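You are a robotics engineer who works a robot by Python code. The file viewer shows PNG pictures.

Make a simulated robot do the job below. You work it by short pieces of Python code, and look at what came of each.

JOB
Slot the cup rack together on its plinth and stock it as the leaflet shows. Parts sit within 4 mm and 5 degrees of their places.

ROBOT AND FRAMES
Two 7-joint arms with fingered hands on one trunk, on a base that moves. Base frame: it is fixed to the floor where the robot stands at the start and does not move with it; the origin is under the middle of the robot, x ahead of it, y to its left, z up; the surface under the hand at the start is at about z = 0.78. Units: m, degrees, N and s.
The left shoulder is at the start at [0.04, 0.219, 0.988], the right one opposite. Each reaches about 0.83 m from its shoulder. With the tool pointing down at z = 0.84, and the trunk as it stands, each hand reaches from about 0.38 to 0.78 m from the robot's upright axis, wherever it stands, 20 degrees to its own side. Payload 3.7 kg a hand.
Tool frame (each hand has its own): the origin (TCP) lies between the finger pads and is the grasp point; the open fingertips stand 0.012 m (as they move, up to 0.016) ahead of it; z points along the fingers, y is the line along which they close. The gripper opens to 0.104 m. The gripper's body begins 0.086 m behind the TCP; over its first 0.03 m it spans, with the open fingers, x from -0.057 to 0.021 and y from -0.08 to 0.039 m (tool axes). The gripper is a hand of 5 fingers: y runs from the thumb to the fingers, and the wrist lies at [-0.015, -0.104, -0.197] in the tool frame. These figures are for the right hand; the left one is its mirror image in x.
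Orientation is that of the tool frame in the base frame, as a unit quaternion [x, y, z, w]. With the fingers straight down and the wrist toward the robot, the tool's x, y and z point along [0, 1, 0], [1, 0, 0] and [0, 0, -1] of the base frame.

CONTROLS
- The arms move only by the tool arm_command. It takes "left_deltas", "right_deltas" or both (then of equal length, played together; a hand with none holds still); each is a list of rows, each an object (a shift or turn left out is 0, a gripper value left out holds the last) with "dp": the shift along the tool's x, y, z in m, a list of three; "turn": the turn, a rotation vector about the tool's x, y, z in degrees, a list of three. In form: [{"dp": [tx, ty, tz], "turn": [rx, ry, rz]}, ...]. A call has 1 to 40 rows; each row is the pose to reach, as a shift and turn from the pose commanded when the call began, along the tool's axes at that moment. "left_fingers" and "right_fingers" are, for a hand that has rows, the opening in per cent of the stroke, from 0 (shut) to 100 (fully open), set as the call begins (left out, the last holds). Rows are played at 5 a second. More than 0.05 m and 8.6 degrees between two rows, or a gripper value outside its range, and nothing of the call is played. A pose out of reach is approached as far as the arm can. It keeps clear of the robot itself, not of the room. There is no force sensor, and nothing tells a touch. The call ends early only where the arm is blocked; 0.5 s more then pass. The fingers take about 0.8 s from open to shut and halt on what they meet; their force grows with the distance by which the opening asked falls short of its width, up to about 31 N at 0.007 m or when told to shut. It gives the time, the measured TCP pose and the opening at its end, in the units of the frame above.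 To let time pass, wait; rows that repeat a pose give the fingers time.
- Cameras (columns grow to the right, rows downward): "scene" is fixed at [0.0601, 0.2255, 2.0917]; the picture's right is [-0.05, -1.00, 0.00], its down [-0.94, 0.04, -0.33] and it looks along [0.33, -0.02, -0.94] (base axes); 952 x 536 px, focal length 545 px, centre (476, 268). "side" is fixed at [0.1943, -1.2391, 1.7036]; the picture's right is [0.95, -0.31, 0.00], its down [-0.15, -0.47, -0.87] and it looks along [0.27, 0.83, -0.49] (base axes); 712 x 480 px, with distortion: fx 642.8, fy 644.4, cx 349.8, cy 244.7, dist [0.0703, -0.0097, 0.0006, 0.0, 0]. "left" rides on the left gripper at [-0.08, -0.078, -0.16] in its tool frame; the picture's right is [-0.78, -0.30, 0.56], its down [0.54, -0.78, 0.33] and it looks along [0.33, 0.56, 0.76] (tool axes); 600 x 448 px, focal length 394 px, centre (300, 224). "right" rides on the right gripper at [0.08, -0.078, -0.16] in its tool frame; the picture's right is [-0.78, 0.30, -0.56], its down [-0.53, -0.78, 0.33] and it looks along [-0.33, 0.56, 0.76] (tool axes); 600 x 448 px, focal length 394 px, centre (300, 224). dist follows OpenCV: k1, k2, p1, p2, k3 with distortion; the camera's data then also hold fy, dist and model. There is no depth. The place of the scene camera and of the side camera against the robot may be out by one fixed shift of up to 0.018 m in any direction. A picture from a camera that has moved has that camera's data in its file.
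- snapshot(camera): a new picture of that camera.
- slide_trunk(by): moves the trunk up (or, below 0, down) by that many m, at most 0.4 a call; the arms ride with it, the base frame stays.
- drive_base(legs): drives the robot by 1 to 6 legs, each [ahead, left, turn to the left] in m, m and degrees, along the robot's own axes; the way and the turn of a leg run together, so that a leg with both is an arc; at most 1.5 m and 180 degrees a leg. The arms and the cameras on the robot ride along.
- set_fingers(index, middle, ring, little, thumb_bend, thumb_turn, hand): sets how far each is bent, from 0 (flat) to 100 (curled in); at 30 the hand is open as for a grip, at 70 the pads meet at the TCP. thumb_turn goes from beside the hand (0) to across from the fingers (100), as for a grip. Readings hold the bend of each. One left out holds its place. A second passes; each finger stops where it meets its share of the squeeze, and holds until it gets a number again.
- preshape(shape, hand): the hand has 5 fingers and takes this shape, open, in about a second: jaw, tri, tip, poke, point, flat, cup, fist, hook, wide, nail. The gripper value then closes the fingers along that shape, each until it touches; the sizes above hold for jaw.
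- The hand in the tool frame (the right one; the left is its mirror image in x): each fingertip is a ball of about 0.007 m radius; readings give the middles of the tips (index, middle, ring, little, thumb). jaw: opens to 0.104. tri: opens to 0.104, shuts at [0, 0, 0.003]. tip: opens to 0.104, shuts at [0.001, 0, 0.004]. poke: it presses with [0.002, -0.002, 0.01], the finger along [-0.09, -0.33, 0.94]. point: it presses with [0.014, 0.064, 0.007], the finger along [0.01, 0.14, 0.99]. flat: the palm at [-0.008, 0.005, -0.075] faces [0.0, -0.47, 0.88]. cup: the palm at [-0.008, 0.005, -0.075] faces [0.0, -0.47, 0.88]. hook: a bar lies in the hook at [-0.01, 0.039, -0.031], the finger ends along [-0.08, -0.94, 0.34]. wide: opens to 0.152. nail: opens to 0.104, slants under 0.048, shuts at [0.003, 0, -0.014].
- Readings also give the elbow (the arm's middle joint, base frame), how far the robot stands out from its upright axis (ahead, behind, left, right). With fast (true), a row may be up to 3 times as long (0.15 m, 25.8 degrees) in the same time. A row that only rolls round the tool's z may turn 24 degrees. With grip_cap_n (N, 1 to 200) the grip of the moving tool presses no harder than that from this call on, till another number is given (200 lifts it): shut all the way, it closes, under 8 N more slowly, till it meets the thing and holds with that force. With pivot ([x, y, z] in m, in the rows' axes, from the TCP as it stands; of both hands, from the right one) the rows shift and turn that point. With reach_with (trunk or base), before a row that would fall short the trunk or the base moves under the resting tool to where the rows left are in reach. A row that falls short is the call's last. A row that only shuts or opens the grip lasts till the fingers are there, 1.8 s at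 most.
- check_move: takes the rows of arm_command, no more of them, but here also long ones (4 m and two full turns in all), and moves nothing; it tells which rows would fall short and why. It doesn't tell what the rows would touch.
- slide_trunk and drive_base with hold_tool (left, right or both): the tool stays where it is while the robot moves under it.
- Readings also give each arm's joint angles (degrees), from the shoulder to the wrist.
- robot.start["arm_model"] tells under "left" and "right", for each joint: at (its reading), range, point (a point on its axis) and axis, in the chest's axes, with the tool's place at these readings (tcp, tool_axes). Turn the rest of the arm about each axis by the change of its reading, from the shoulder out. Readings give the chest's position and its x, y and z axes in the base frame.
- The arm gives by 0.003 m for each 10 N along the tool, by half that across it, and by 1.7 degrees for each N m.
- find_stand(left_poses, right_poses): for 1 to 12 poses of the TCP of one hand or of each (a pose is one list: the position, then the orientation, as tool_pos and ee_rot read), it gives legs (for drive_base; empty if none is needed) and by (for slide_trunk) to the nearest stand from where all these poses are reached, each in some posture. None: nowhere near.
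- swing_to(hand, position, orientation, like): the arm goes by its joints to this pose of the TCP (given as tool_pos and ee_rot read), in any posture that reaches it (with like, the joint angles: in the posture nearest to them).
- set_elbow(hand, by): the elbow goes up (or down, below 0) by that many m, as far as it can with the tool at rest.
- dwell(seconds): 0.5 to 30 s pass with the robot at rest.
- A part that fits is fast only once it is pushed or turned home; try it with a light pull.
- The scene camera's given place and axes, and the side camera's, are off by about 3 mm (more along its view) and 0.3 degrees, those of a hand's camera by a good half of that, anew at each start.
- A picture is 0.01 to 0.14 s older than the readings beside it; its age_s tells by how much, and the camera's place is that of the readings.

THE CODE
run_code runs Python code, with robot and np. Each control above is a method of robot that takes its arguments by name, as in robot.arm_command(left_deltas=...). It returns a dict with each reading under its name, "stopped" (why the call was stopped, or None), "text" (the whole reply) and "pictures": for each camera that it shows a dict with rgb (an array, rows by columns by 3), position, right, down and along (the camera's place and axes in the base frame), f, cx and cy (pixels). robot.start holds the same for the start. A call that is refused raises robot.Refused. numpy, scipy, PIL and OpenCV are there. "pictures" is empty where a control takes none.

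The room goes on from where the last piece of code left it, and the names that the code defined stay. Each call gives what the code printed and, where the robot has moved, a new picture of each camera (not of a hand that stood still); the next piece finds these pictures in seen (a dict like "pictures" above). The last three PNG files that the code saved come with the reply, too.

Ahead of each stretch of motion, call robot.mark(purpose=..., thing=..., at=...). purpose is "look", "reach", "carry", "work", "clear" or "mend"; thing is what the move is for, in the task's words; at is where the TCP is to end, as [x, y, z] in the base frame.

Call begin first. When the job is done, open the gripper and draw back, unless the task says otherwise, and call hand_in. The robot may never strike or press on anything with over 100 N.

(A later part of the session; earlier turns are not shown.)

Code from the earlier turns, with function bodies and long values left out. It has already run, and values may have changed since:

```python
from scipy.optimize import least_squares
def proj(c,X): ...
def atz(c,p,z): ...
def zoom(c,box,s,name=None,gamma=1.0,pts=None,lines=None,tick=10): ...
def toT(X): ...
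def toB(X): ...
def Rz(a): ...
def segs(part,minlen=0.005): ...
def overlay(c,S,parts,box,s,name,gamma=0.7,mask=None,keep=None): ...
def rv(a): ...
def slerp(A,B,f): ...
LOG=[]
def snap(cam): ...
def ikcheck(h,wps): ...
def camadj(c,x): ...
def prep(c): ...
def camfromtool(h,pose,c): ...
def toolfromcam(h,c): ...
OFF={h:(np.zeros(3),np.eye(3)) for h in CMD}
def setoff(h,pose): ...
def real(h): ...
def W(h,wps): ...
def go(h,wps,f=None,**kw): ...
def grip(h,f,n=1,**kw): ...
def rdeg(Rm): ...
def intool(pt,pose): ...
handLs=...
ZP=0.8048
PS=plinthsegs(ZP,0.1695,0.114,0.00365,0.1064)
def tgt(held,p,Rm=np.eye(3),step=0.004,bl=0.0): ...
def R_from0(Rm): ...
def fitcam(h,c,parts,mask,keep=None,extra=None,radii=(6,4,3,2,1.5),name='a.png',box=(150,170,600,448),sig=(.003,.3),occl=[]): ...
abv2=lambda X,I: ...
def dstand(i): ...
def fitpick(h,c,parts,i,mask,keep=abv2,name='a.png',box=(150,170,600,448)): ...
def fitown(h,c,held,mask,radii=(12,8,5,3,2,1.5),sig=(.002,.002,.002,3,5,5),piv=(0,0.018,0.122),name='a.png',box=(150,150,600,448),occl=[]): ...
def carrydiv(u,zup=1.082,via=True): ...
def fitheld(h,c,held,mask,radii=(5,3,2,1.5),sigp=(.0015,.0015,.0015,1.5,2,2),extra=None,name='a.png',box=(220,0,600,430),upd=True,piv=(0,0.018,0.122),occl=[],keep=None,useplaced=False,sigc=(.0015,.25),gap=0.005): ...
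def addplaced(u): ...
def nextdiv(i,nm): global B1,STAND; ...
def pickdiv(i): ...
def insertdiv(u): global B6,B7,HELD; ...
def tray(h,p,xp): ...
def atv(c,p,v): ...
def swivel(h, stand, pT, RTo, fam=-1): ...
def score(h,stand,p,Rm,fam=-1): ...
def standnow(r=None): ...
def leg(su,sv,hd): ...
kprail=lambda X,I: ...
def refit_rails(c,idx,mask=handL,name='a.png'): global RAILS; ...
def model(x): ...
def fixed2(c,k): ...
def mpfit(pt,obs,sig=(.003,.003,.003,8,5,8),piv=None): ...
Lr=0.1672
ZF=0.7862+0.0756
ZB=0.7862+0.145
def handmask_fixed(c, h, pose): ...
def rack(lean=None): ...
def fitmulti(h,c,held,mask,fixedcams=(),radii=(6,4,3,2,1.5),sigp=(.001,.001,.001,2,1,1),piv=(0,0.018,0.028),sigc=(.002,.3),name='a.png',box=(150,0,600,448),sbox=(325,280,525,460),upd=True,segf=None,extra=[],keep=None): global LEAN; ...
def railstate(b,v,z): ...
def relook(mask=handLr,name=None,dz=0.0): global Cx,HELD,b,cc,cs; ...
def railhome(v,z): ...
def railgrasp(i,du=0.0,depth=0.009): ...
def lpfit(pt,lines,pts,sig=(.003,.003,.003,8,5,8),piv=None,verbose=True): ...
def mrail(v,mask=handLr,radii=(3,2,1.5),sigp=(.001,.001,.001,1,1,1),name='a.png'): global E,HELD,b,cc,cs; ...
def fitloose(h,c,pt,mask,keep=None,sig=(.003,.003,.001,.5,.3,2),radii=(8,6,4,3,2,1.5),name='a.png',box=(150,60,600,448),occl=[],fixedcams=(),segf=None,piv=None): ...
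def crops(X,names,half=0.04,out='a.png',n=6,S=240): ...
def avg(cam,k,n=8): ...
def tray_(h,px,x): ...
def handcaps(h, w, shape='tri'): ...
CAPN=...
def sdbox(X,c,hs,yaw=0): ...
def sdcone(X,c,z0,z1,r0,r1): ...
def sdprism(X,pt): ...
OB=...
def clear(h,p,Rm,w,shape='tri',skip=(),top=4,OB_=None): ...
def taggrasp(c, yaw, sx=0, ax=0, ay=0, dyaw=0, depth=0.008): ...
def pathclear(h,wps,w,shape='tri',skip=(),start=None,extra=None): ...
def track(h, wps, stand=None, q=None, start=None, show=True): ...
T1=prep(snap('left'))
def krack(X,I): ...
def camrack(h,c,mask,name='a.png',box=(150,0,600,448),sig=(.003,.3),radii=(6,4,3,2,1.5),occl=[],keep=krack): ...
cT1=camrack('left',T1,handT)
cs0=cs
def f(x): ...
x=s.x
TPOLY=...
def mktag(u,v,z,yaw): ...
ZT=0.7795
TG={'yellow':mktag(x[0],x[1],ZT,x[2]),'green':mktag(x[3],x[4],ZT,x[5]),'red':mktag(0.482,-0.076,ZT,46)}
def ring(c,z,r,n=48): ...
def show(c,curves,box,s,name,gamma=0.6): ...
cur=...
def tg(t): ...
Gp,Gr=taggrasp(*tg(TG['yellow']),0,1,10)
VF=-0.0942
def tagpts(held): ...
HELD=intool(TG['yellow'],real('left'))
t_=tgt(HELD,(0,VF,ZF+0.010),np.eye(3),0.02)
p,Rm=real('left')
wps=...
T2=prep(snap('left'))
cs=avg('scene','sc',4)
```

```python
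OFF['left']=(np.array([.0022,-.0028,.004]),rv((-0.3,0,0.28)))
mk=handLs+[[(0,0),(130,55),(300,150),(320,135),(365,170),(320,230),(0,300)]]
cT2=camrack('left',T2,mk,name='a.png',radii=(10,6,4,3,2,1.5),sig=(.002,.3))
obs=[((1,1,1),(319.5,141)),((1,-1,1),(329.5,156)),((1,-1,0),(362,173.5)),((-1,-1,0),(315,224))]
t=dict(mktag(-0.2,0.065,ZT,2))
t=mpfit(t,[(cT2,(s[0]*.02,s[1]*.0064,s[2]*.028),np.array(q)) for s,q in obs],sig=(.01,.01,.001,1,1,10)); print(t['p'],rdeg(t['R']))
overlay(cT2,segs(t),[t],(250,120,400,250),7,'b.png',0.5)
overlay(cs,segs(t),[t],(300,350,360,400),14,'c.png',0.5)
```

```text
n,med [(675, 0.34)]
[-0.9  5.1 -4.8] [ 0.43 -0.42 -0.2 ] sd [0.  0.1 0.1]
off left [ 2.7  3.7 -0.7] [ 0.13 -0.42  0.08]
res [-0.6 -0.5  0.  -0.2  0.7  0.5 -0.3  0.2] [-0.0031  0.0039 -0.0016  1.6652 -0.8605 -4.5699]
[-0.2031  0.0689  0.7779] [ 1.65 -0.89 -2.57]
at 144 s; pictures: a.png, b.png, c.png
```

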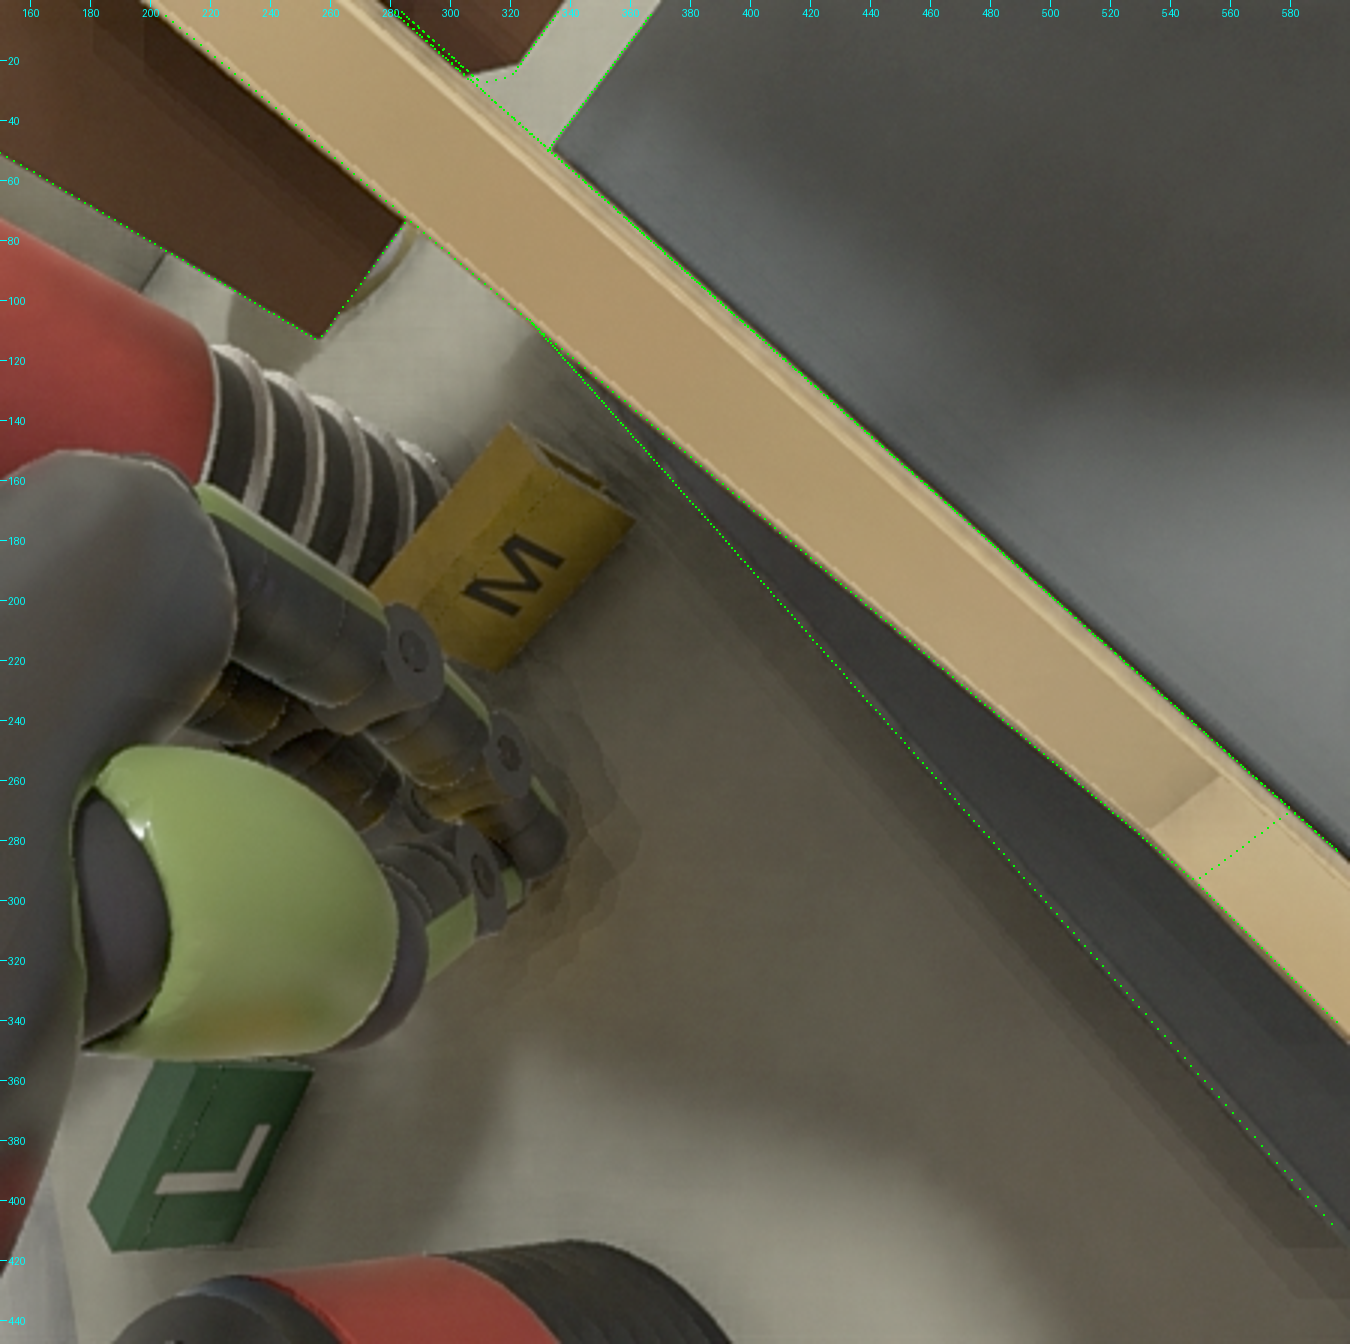

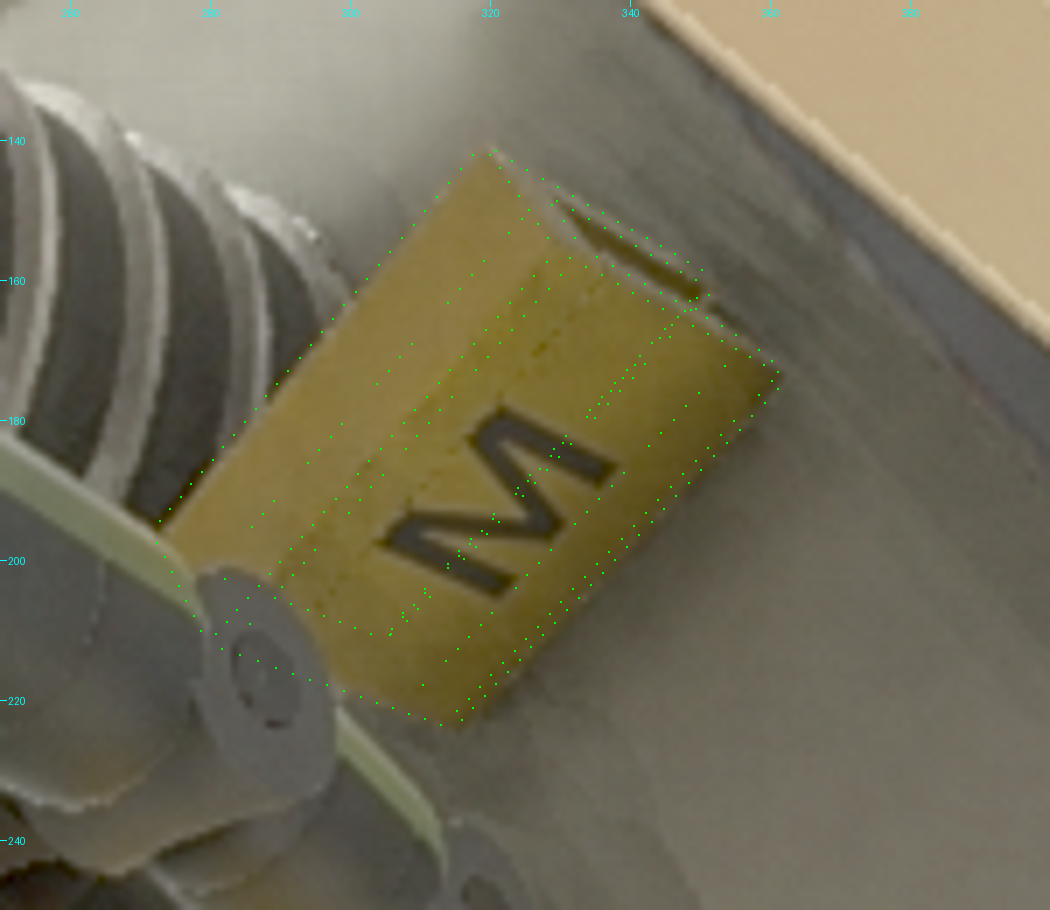

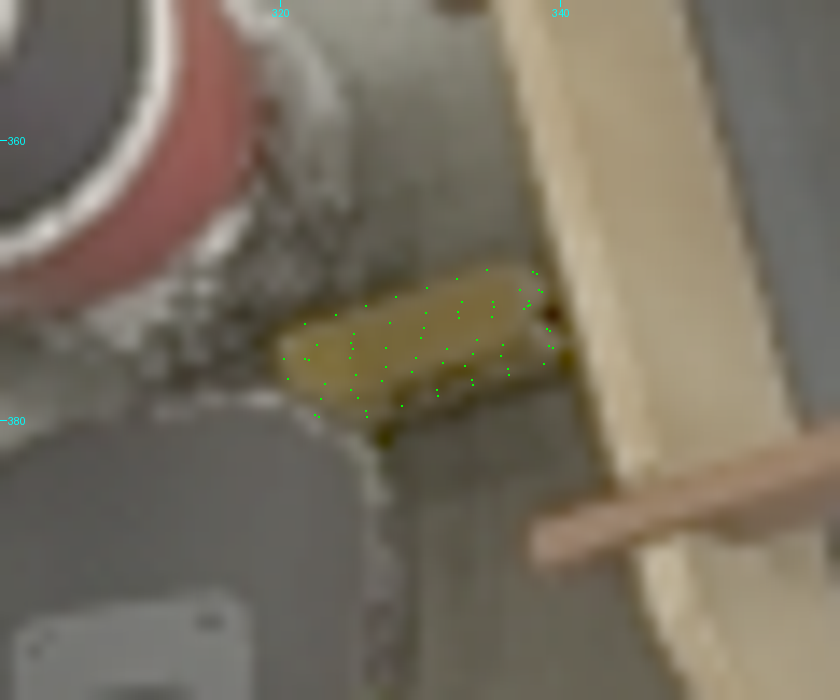

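```python
OFF['left']=(np.array([.0022,-.0028,.004]),rv((-0.3,0,0.28)))
c0=camfromtool('left',real('left'),T2)
g=TG['green']; L=lambda t,s:t['p']+t['R']@np.array([s[0]*.02,s[1]*.0064,s[2]*.028])
pts=[(L(g,(-1,1,1)),(179.5,402)),(L(g,(-1,-1,1)),(187.3,417)),(L(g,(-1,-1,0)),(227,413.5)),(L(g,(1,-1,0)),(254.5,357)),((-Lr,-0.003,ZB-0.04),(256.3,113)),((-0.153,-0.003,ZB-0.04),(285.5,73))]
print([np.round(proj(c0,toB(X))-q,1) for X,q in pts], np.round(proj(c0,toB([[-0.153,-0.06,ZF],[-0.147,-0.06,ZF]])),1))
sg=np.array([.002]*3+[.3]*3)
s=least_squares(lambda z:np.r_[np.concatenate([(proj(camadj(c0,z*sg),toB(X))-q)/0.6 for X,q in pts]),z],np.zeros(6)); print(np.round(s.x*sg,4),np.round(s.fun,1))
cT2=camadj(c0,s.x*sg); setoff('left',toolfromcam('left',cT2))
t=mpfit(dict(mktag(-0.2,0.065,ZT,0)),[(cT2,(s_[0]*.02,s_[1]*.0064,s_[2]*.028),np.array(q)) for s_,q in obs],sig=(.01,.01,.0007,.3,.3,10)); print(t['p'],rdeg(t['R']))
overlay(cT2,np.concatenate([segs(t),segs(g)]+[segs(p) for p in rack()]+[PS[:4]]),[t,g]+rack(),(150,0,600,448),3,'a.png',0.6,keep=lambda X,I:(X[:,2]>ZP-0.0003)|(I<60))
```

```text
[array([0.4, 1.2]), array([1. , 1.8]), array([1.9, 1.2]), array([1.4, 0.6]), array([ 6. , -1.7]), array([ 13.8, -12.7])] [[529.7 274.1]
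 [557.9 252. ]]
[ 0.0024 -0.0085  0.0028  0.6634 -0.2421 -0.9973] [-0.  -0.4  0.6 -0.7  0.6 -0.2 -1.6 -0.1 -3.1  5.8  3.2 -4.8  1.2 -4.3  1.4  2.2 -0.8 -3.3]
off left [ 6.9 -8.1  7.5] [ 0.36 -0.24 -0.72]
res [-0.   0.5 -0.  -0.7 -0.4  0.8  0.6 -0.5] [-0.0003 -0.0028  0.0006  0.0683  0.0163 -1.9703]
[-0.2003  0.0622  0.7801] [ 0.07  0.02 -1.97]
at 144 s; pictures: a.png
```

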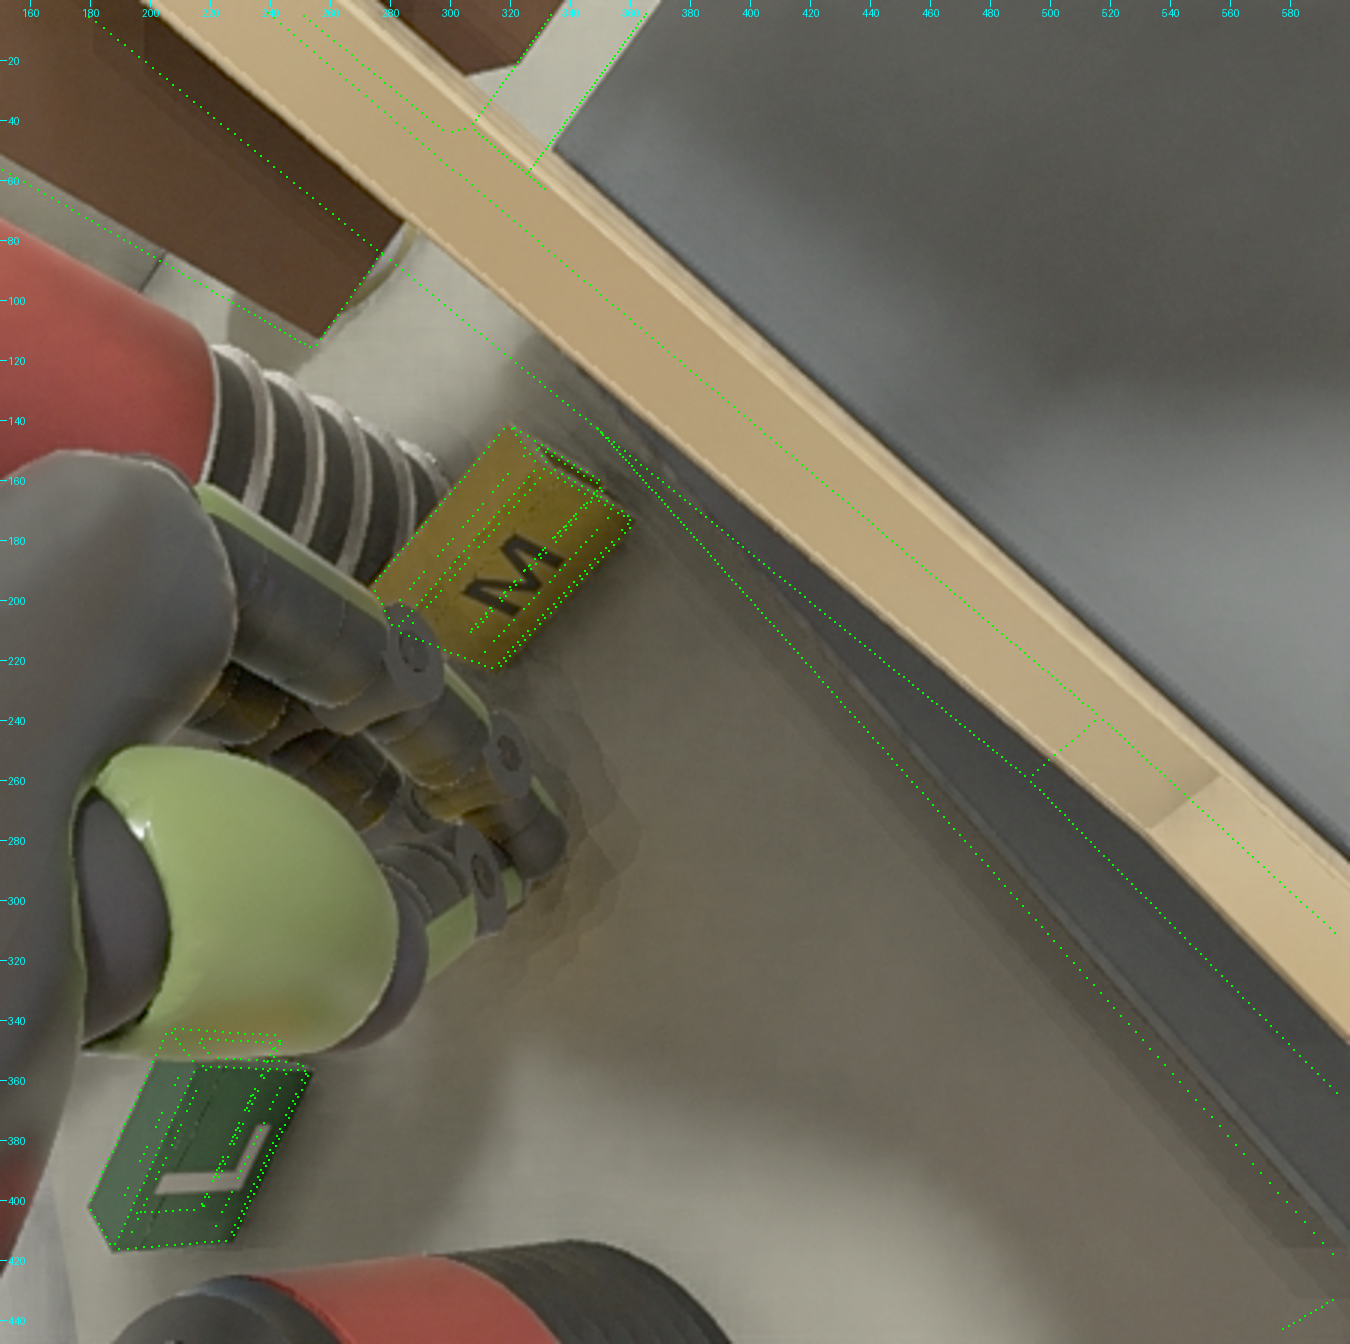

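```python
OFF['left']=(np.array([.0022,-.0028,.004]),rv((-0.3,0,0.28)))
c0=camfromtool('left',real('left'),T2)
pts=pts[:5]+[((-0.153,-0.06,ZF),(534.5,277)),((-0.147,-0.06,ZF),(557,257.5))]
s=least_squares(lambda z:np.r_[np.concatenate([(proj(camadj(c0,z*sg),toB(X))-q)/(0.6 if i<4 else 2) for i,(X,q) in enumerate(pts)]),z],np.zeros(6)); print(np.round(s.x*sg,4),np.round(s.fun,1))
cT2=camadj(c0,s.x*sg); setoff('left',toolfromcam('left',cT2))
t=mpfit(dict(mktag(-0.2,0.065,ZT,0)),[(cT2,(s_[0]*.02,s_[1]*.0064,s_[2]*.028),np.array(q)) for s_,q in obs],sig=(.01,.01,.0007,.3,.3,10)); print(t['p'],rdeg(t['R']))
overlay(cT2,np.concatenate([segs(t),segs(g)]+[segs(p) for p in rack()]+[PS[:4]]),[t,g]+rack(),(150,0,600,448),3,'a.png',0.6,keep=lambda X,I:(X[:,2]>ZP-0.0003)|(I<60))
```

```text
[ 0.0007  0.0012 -0.0009 -0.2248  0.1372  0.3797] [-1.3 -0.  -0.4  1.2  1.3  0.   0.6 -0.8  1.7 -0.8 -2.3  0.7  0.8 -0.6  0.4  0.6 -0.4 -0.7  0.5  1.3]
off left [ 2.  -2.7  3. ] [-0.52  0.14  0.66]
res [-0.4 -0.3 -0.1 -0.5  0.4  0.7 -0.1  0. ] [-0.0051 -0.0011 -0.0005  0.1656 -0.0895 -1.6778]
[-0.2051  0.0639  0.779 ] [ 0.17 -0.09 -1.68]
at 144 s; pictures: a.png
```

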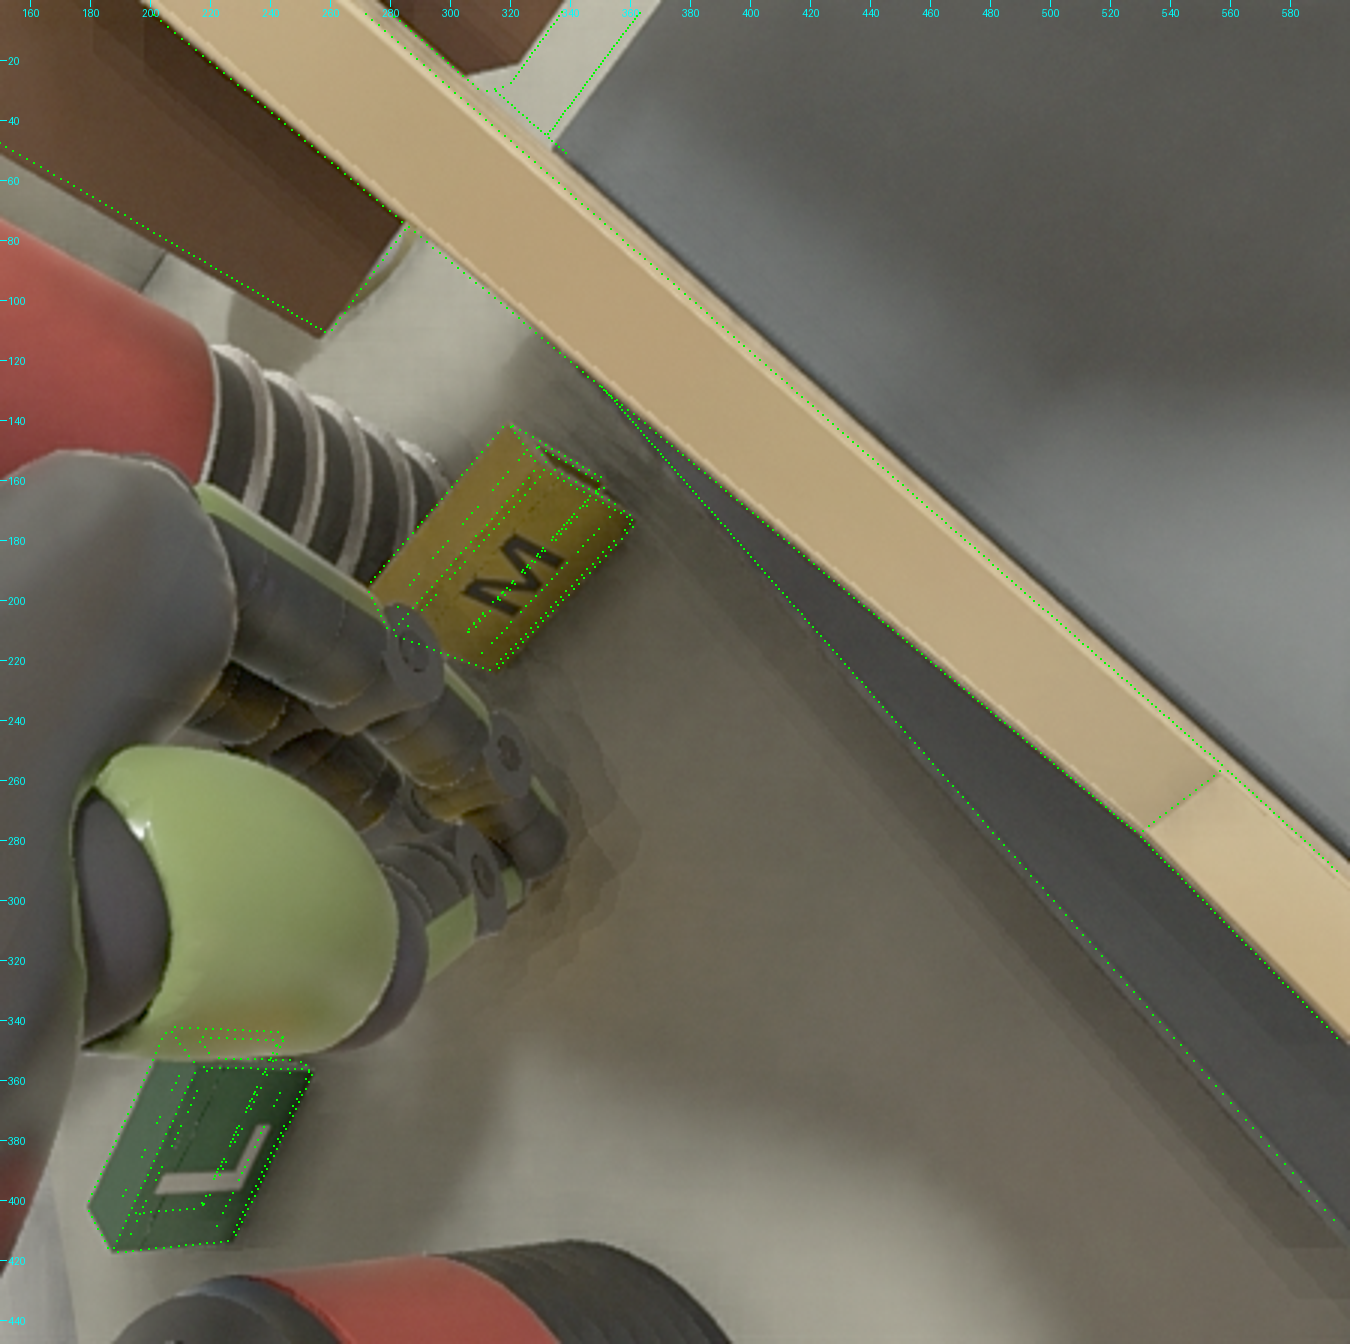

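```python
TG['yellow']=mktag(-0.2045,0.064,ZT,-2)
OB['greentag']=lambda X:sdbox(X,TG['green']['p']+[0,0,.014],(.02,.0064,.014),22.6)
from scipy.optimize import minimize
def gsearch(h,c,yaw,w,bounds,x0s,skip=(),pen=(0.05,0.02,0.02,0.05)):
    res=[]
    def f(x):
        p,Rm=taggrasp(c,yaw,x[0]/1000,x[1],x[2],x[3],depth=0.007); P,r,lab=handcaps(h,w); X=P@Rm.T+p
        d=np.concatenate([np.min(fn(X)-r,keepdims=True)*1000+(4 if k=='table' else 0) for k,fn in OB.items() if k not in skip])
        return np.log(np.exp(-d/1.5).sum())*1.5+np.abs(x)@np.array(pen)
    for x0 in x0s:
        s=minimize(f,x0,method='Powell',bounds=bounds,options=dict(xtol=0.3,ftol=0.01)); p,Rm=taggrasp(c,yaw,s.x[0]/1000,*s.x[1:],depth=0.007)
        print(np.round(s.x,1),clear(h,p,Rm,w,skip=skip,top=5))
gsearch('left',*tg(TG['yellow']),0.021,[(-8,8),(-10,50),(-25,25),(-25,25)],[(0,25,0,0),(5,35,-10,-10),(5,15,0,-20),(0,40,-15,0)])
```

```text
[ 7.8 28.4  7.8 -5.6] [(1.1, 'table', 't3'), (2.4, 'redcup', 'm3'), (9.3, 'rack', 'palm'), (9.8, 'redlid', 'wrist'), (59.2, 'blue', 'l1')]
[ 8.  28.6 12.1 -8.3] [(1.1, 'table', 't3'), (3.1, 'redcup', 'm3'), (6.9, 'rack', 'cam'), (12.9, 'redlid', 'wrist'), (61.8, 'blue', 'l1')]
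[ 7.6 27.   6.6 -1.6] [(1.4, 'table', 't3'), (1.5, 'redcup', 'm3'), (6.1, 'rack', 'palm'), (15.1, 'redlid', 'wrist'), (59.1, 'blue', 'l1')]
[ 7.9 27.7  8.  -5.2] [(1.3, 'table', 't3'), (2.4, 'redcup', 'm3'), (8.2, 'rack', 'palm'), (11.9, 'redlid', 'wrist'), (59.3, 'blue', 'l1')]
at 144 s; pictures: none, as the robot has not moved
```

```python
def ringsegs(c,z,r,n=36):
    P=ring(c,z,r,n); return np.stack([P[:-1],P[1:]],1)
def fitrings(c0,rings,obs,sig=0.02):
    # rings: list of [z,r]; obs: (cam,ring index,[px..]); shared axis
    x0=np.r_[c0,np.ravel(rings)]
    def f(x):
        out=[]
        for c,i,qs in obs:
            P=proj(c,toB(ring(x[:2],x[2+2*i],x[3+2*i],360)))
            A=P[:-1];D=P[1:]-A
            for q in qs:
                t=np.clip(((q-A)*D).sum(1)/(D*D).sum(1),0,1); e=q-A-t[:,None]*D; j=np.linalg.norm(e,axis=1).argmin(); out.append(np.cross(D[j]/np.linalg.norm(D[j]),e[j])/0.5)
        return np.r_[out,(x-x0)/np.r_[0.02,0.02,np.tile(sig if np.ndim(sig) else [sig,sig],len(rings))[:2*len(rings)]]]
    s=least_squares(f,x0,x_scale=1e-3); print(np.round(s.x,4),'res',np.round(s.fun[:-len(x0)]*.5,1)); return s.x
zoom(T1,(100,90,380,280),5,'a.png',0.6); zoom(T2,(60,40,320,220),5,'b.png',0.6); zoom(cs0,(270,330,335,385),16,'c.png',0.7,tick=5)
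```

```text
at 144 s; pictures: a.png, b.png, c.png
```

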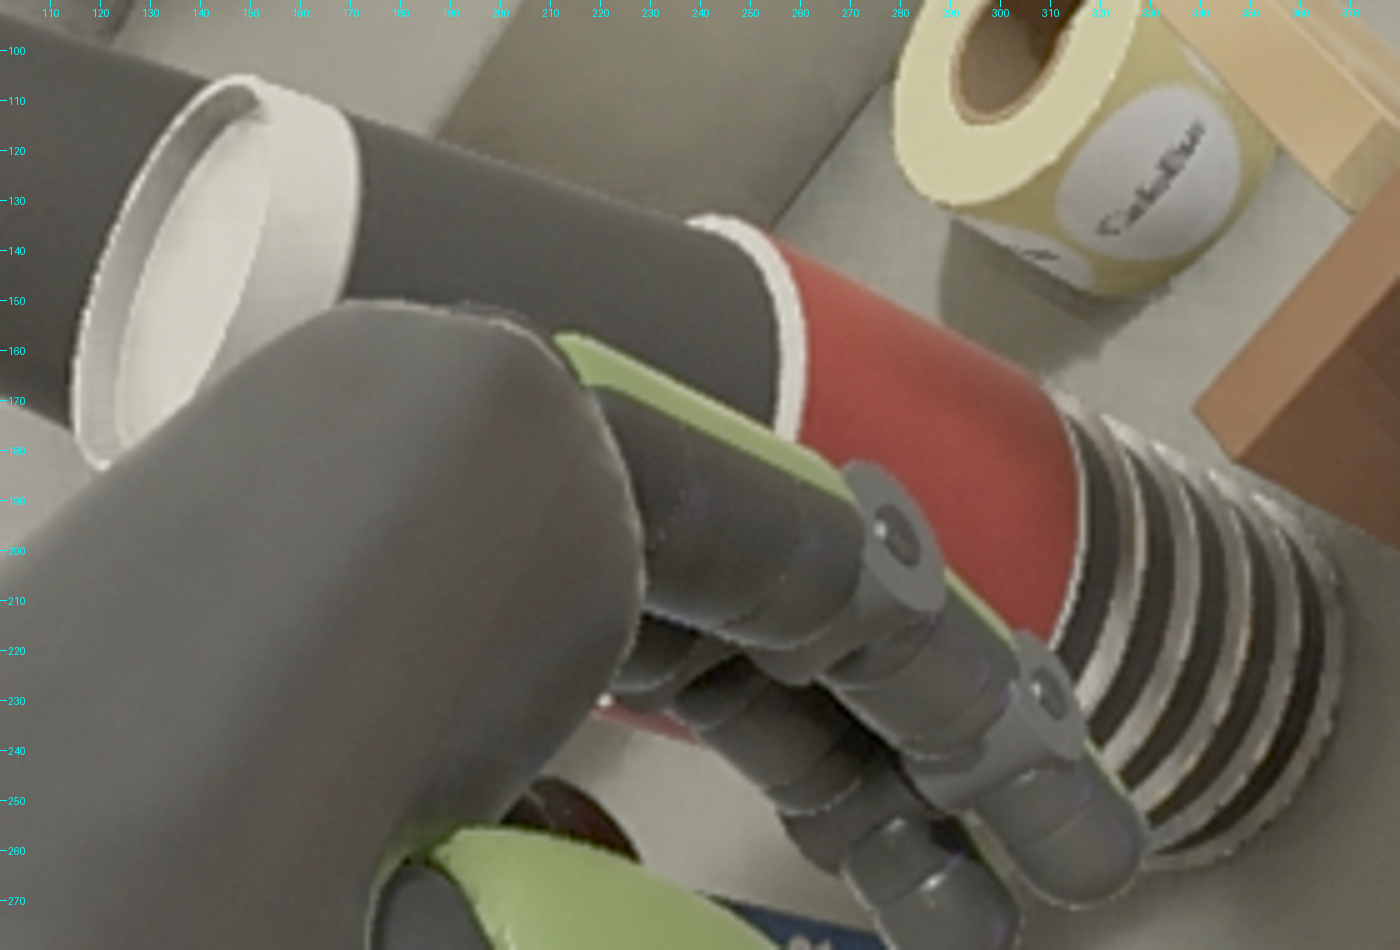

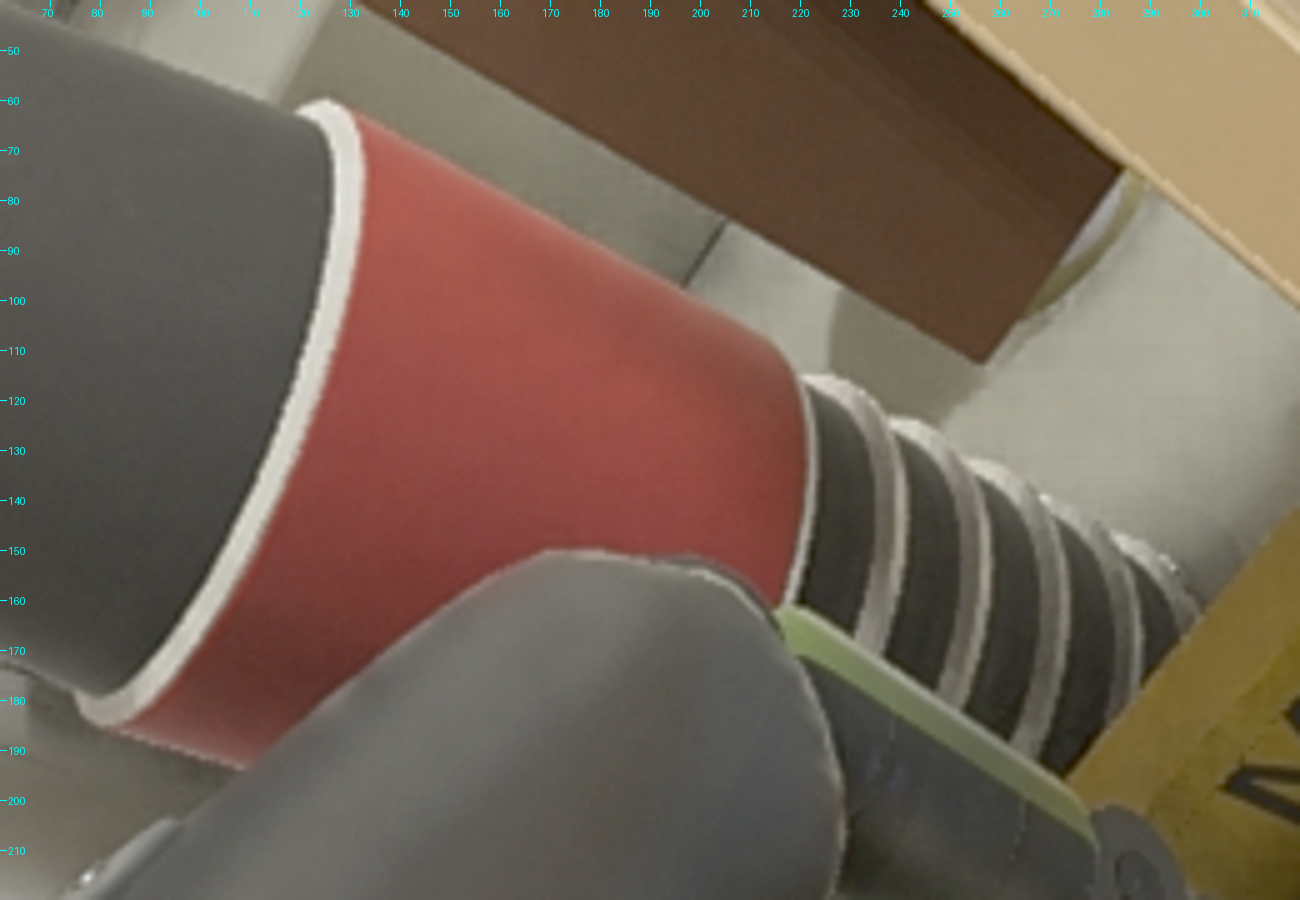

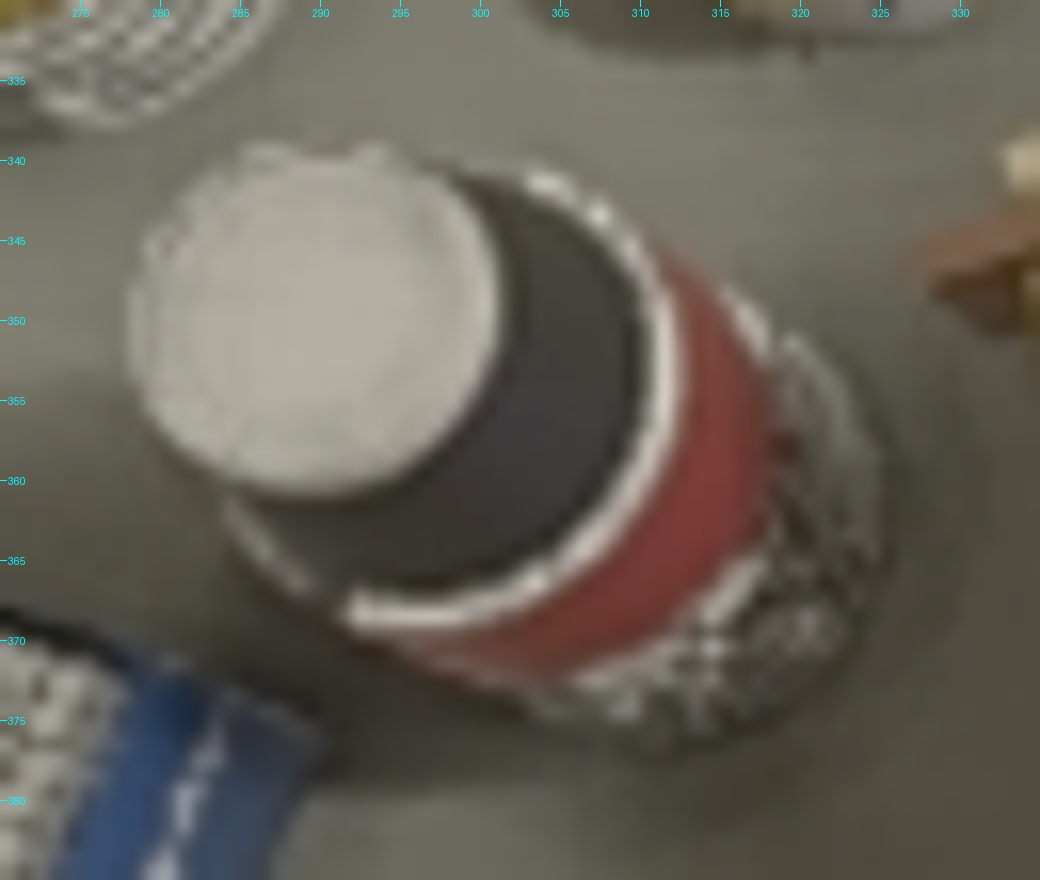

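```python
obsR=[(cT1,0,np.array([(148,104.6),(135,113),(123,132),(116,155),(114.3,170),(120,183.5)])),(cs0,0,np.array([(278,350),(282,342),(289,339),(280,356.5)])),
 (cT1,1,np.array([(251,135),(258,145),(261,160),(259.5,177)])),(cT2,1,np.array([(130,62),(133,76),(129,103),(119.5,131),(105,159),(90,180),(83,185)])),(cs0,1,np.array([(312.7,353),(308,364.5),(296,369.3)])),
 (cT1,2,np.array([(315,182),(316,193),(313,208),(310,217)])),(cT2,2,np.array([(220,114),(221.7,130),(219,148),(216,160)])),
 (cT1,3,np.array([(368.5,213),(365.5,232),(357,250),(345,261),(333,263.5)])),(cs0,3,np.array([(325.3,361),(322,371),(312,377)]))]
xr=fitrings((-0.243,0.108),[[0.948,.0235],[0.88,.034],[0.835,.034],[0.7805,.034]],obsR,sig=[.01,.003,.02,.003,.02,.003,.001,.003])
```

```text
[-0.2486  0.1209  0.9463  0.0225  0.8751  0.0338  0.8396  0.0418  0.7757  0.04  ] res [  2.8   0.6   0.6  -0.3  -0.6  -0.3  -3.6  -4.3  -2.1  -0.4   3.6  -3.1  -6.7  -8.   13.4   0.4 -13.  -16.2  -9.6   4.7  12.4   2.    2.4   0.9  -0.5   1.
   1.    1.2  -2.3  -0.4   0.1   0.5   1.1   1.    1.4   0.3  -3.5   0.1   0.8  -0. ]
at 144 s; pictures: none, as the robot has not moved
```

```python
def fitrings(c0,rings,obs,sig=0.02,full=(0,)):
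    x0=np.r_[c0,np.ravel(rings)]
    def f(x):
        out=[]
        for c,i,qs in obs:
            C=toT(c['position']); a0=np.arctan2(C[1]-x[1],C[0]-x[0]); a=a0+np.linspace(-1,1,361)*(np.pi if i in full else 1.75)
            P=proj(c,toB(np.c_[x[0]+x[3+2*i]*np.cos(a),x[1]+x[3+2*i]*np.sin(a),np.full(361,x[2+2*i])]))
            A=P[:-1];D=P[1:]-A
            for q in qs:
                t=np.clip(((q-A)*D).sum(1)/(D*D).sum(1),0,1); e=q-A-t[:,None]*D; j=np.linalg.norm(e,axis=1).argmin(); d=D[j]/np.linalg.norm(D[j]); out.append((d[0]*e[j][1]-d[1]*e[j][0])/0.5)
        return np.r_[out,(x-x0)/np.r_[0.02,0.02,np.tile(sig if np.ndim(sig) else [sig,sig],len(rings))[:2*len(rings)]]]
    s=least_squares(f,x0,x_scale=1e-3); print(np.round(s.x,4),'res',np.round(s.fun[:-len(x0)]*.5,1)); return s.x
xr=fitrings((-0.243,0.108),[[0.948,.0235],[0.885,.034],[0.84,.034],[0.7805,.034]],obsR,sig=[.01,.003,.02,.003,.02,.003,.001,.003])
```

```text
[-0.243   0.112   0.9495  0.022   0.8883  0.0329  0.8405  0.0334  0.7794  0.0339] res [ 0.4 -0.1  0.5 -0.2 -0.3 -0.1 -0.6 -0.1  0.4 -0.7  0.1 -0.4 -0.1 -0.  -0.7  0.4  0.7  0.2 -0.9 -0.2  0.8  0.7  0.2 -0.8 -0.2  0.2 -0.2  0.1  0.1  0.1 -0.2
  0.1  0.  -0.6  0.5  1.  -0.6 -0.  -0.4 -0.6]
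at 144 s; pictures: none, as the robot has not moved
```

```python
def cupsd(X,c,r,zs,zt,rt): return np.minimum(sdcone(X,c,0.78,zs,r,r),sdcone(X,c,zs,zt,r-0.003,rt))
OB['redcup']=lambda X:cupsd(X,(-0.243,0.112),0.034,0.8885,0.9495,0.022)
c_,y_=tg(TG['yellow'])
for ax in (14,17,20,23,26):
    res=[]
    for sx in (0.003,0.006,0.008):
        for ay in (-5,0,4,8,12):
            for dy in (-15,-8,0,8,15):
                p,Rm=taggrasp(c_,y_,sx,ax,ay,dy,0.005); c=clear('left',p,Rm,0.021,skip=('table',),top=3); res.append((c[0][0],sx,ax,ay,dy,c))
    res.sort(key=lambda r:-r[0]); print(res[0]); print([r for r in res if r[4]==0][0])
```

```text
(-4.3, 0.006, 14, 8, 0, [(-4.3, 'redcup', 'palm'), (-3.3, 'rack', 'wrist'), (38.2, 'redlid', 'wrist')])
(-4.3, 0.006, 14, 8, 0, [(-4.3, 'redcup', 'palm'), (-3.3, 'rack', 'wrist'), (38.2, 'redlid', 'wrist')])
(-1.7, 0.008, 17, 4, 0, [(-1.7, 'redcup', 'palm'), (4.2, 'rack', 'wrist'), (29.0, 'redlid', 'wrist')])
(-1.7, 0.008, 17, 4, 0, [(-1.7, 'redcup', 'palm'), (4.2, 'rack', 'wrist'), (29.0, 'redlid', 'wrist')])
(1.9, 0.008, 20, 4, 0, [(1.9, 'redcup', 'l1'), (4.9, 'rack', 'palm'), (24.2, 'redlid', 'wrist')])
(1.9, 0.008, 20, 4, 0, [(1.9, 'redcup', 'l1'), (4.9, 'rack', 'palm'), (24.2, 'redlid', 'wrist')])
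(2.7, 0.008, 23, 4, 0, [(2.7, 'redcup', 'm2'), (5.2, 'rack', 'palm'), (19.6, 'redlid', 'wrist')])
(2.7, 0.008, 23, 4, 0, [(2.7, 'redcup', 'm2'), (5.2, 'rack', 'palm'), (19.6, 'redlid', 'wrist')])
(3.9, 0.006, 26, 12, -8, [(3.9, 'redcup', 'l1'), (5.0, 'rack', 'palm'), (16.5, 'redlid', 'wrist')])
(3.4, 0.008, 26, 4, 0, [(3.4, 'redcup', 'm2'), (6.3, 'rack', 'palm'), (15.4, 'redlid', 'wrist')])
at 144 s; pictures: none, as the robot has not moved
```

```python
Gp,Gr=taggrasp(c_,y_,0.006,22,4,0,0.006)
p,Rm=real('left')
OB['yeltag']=lambda X:sdbox(X,TG['yellow']['p']+[0,0,.014],(.02,.0064,.014),-2)
wps=[((-0.232,0.020,0.826),slerp(Rm,Gr,.35),0.015,0.015),((-0.212,0.04,0.828),Gr,0.015,0.01),(Gp+[-0.001,-0.004,0.022],Gr,0.01)]
pathclear('left',wps,0.021); pathclear('left',[(Gp,Gr,0.005)],0.021,start=wps[-1][:2]); track('left',wps+[(Gp,Gr)]); ikcheck('left',W('left',wps+[(Gp,Gr)]))
print(clear('left',Gp,Gr,0.021,top=7)); P,r,lab=handcaps('left',0.021); X=P@Gr.T+Gp; d=OB['rack'](X)-r; print([(CAPN[k],round(d[lab==k].min()*1000)) for k in range(12,21)])
```

```text
7 rows [(2.3, 'redcup', 'm1', 6), (7.0, 'yeltag', 't3', 6), (7.7, 'rack', 'palm', 6), (10.8, 'redlid', 't1', 0), (11.7, 'table', 't3', 0), (41.2, 'greentag', 'l1', 0)]
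5 rows [(0.8, 'redcup', 'm2', 4), (1.6, 'yeltag', 't3', 4), (3.8, 'table', 't3', 4), (6.9, 'rack', 'palm', 3), (19.2, 'redlid', 'wrist', 4), (54.6, 'blue', 'l1', 4)]
left q [ 16.  59. -38.  80.  16. -15.  47.] err 0.0 margin 56 elbow [-0.24 -0.38  1.06] min u -0.268 min z 1.061
left 8 every row is in reach
[(0.8, 'redcup', 'm2'), (1.6, 'yeltag', 't3'), (3.8, 'table', 't3'), (7.1, 'rack', 'palm'), (19.2, 'redlid', 'wrist'), (54.6, 'blue', 'l1'), (70.5, 'greentag', 'l2')]
[('t1', 16), ('t2', 17), ('t3', 20), ('palm', 7), ('palm', 28), ('palm', 50), ('wrist', 9), ('cam', 32), ('camarm', 36)]
at 144 s; pictures: scene, side
```

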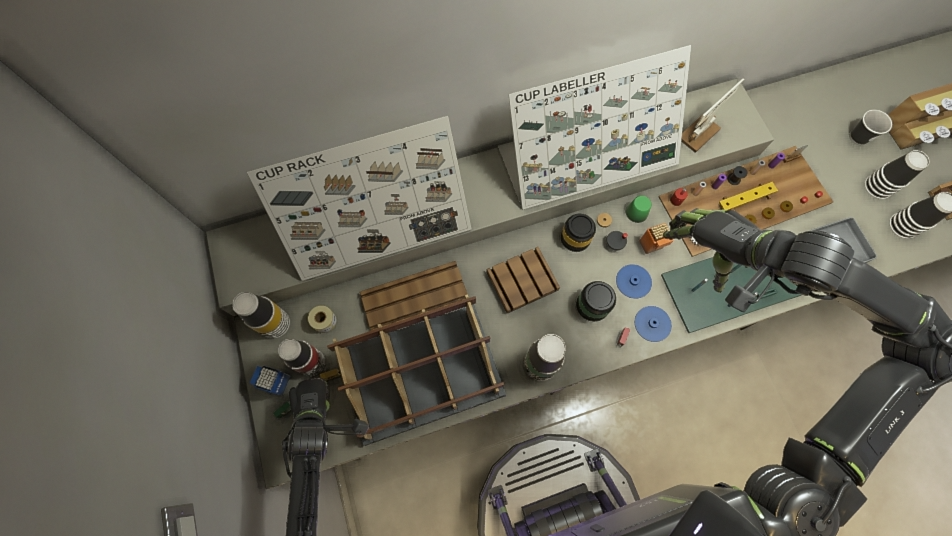

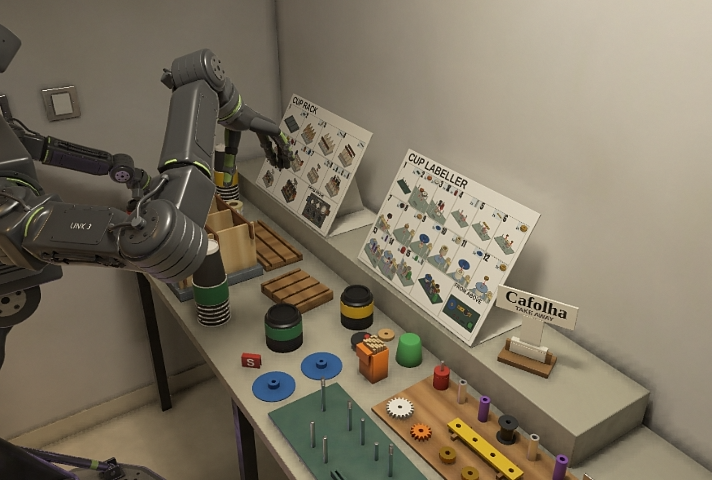

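```python
Gp=Gp+[0,-0.0015,0]
wps[-1]=(Gp+[-0.001,-0.003,0.024],Gr,0.01)
robot.mark(purpose='mend',thing='yellow tag',at=list(toB(Gp)))
go('left',wps,f=21)
T3=prep(snap('left')); c0=camfromtool('left',real('left'),T3)
t=TG['yellow']
overlay(c0,np.concatenate([segs(t),segs(g)]+[segs(p) for p in rack()]+[PS[:4]]),[t,g]+rack(),(100,0,600,448),3,'a.png',0.6,keep=lambda X,I:(X[:,2]>ZP-0.0003)|(I<60))
```

```text
rows 7
t 145.5 stopped None
left p [-0.1987  0.0618  0.825 ] err mm [ 2.8 -0.2  2.5] deg [ 0.12  0.02 -0.2 ] w 0.0204 bend [61.0, 62.0, 95.0, 96.0, 62.0, 100.0] q [ 15.  62. -35.  85.  20. -16.  44.] elb [-0.25 -0.39  1.07]
at 146 s; pictures: scene, left, side, a.png
```

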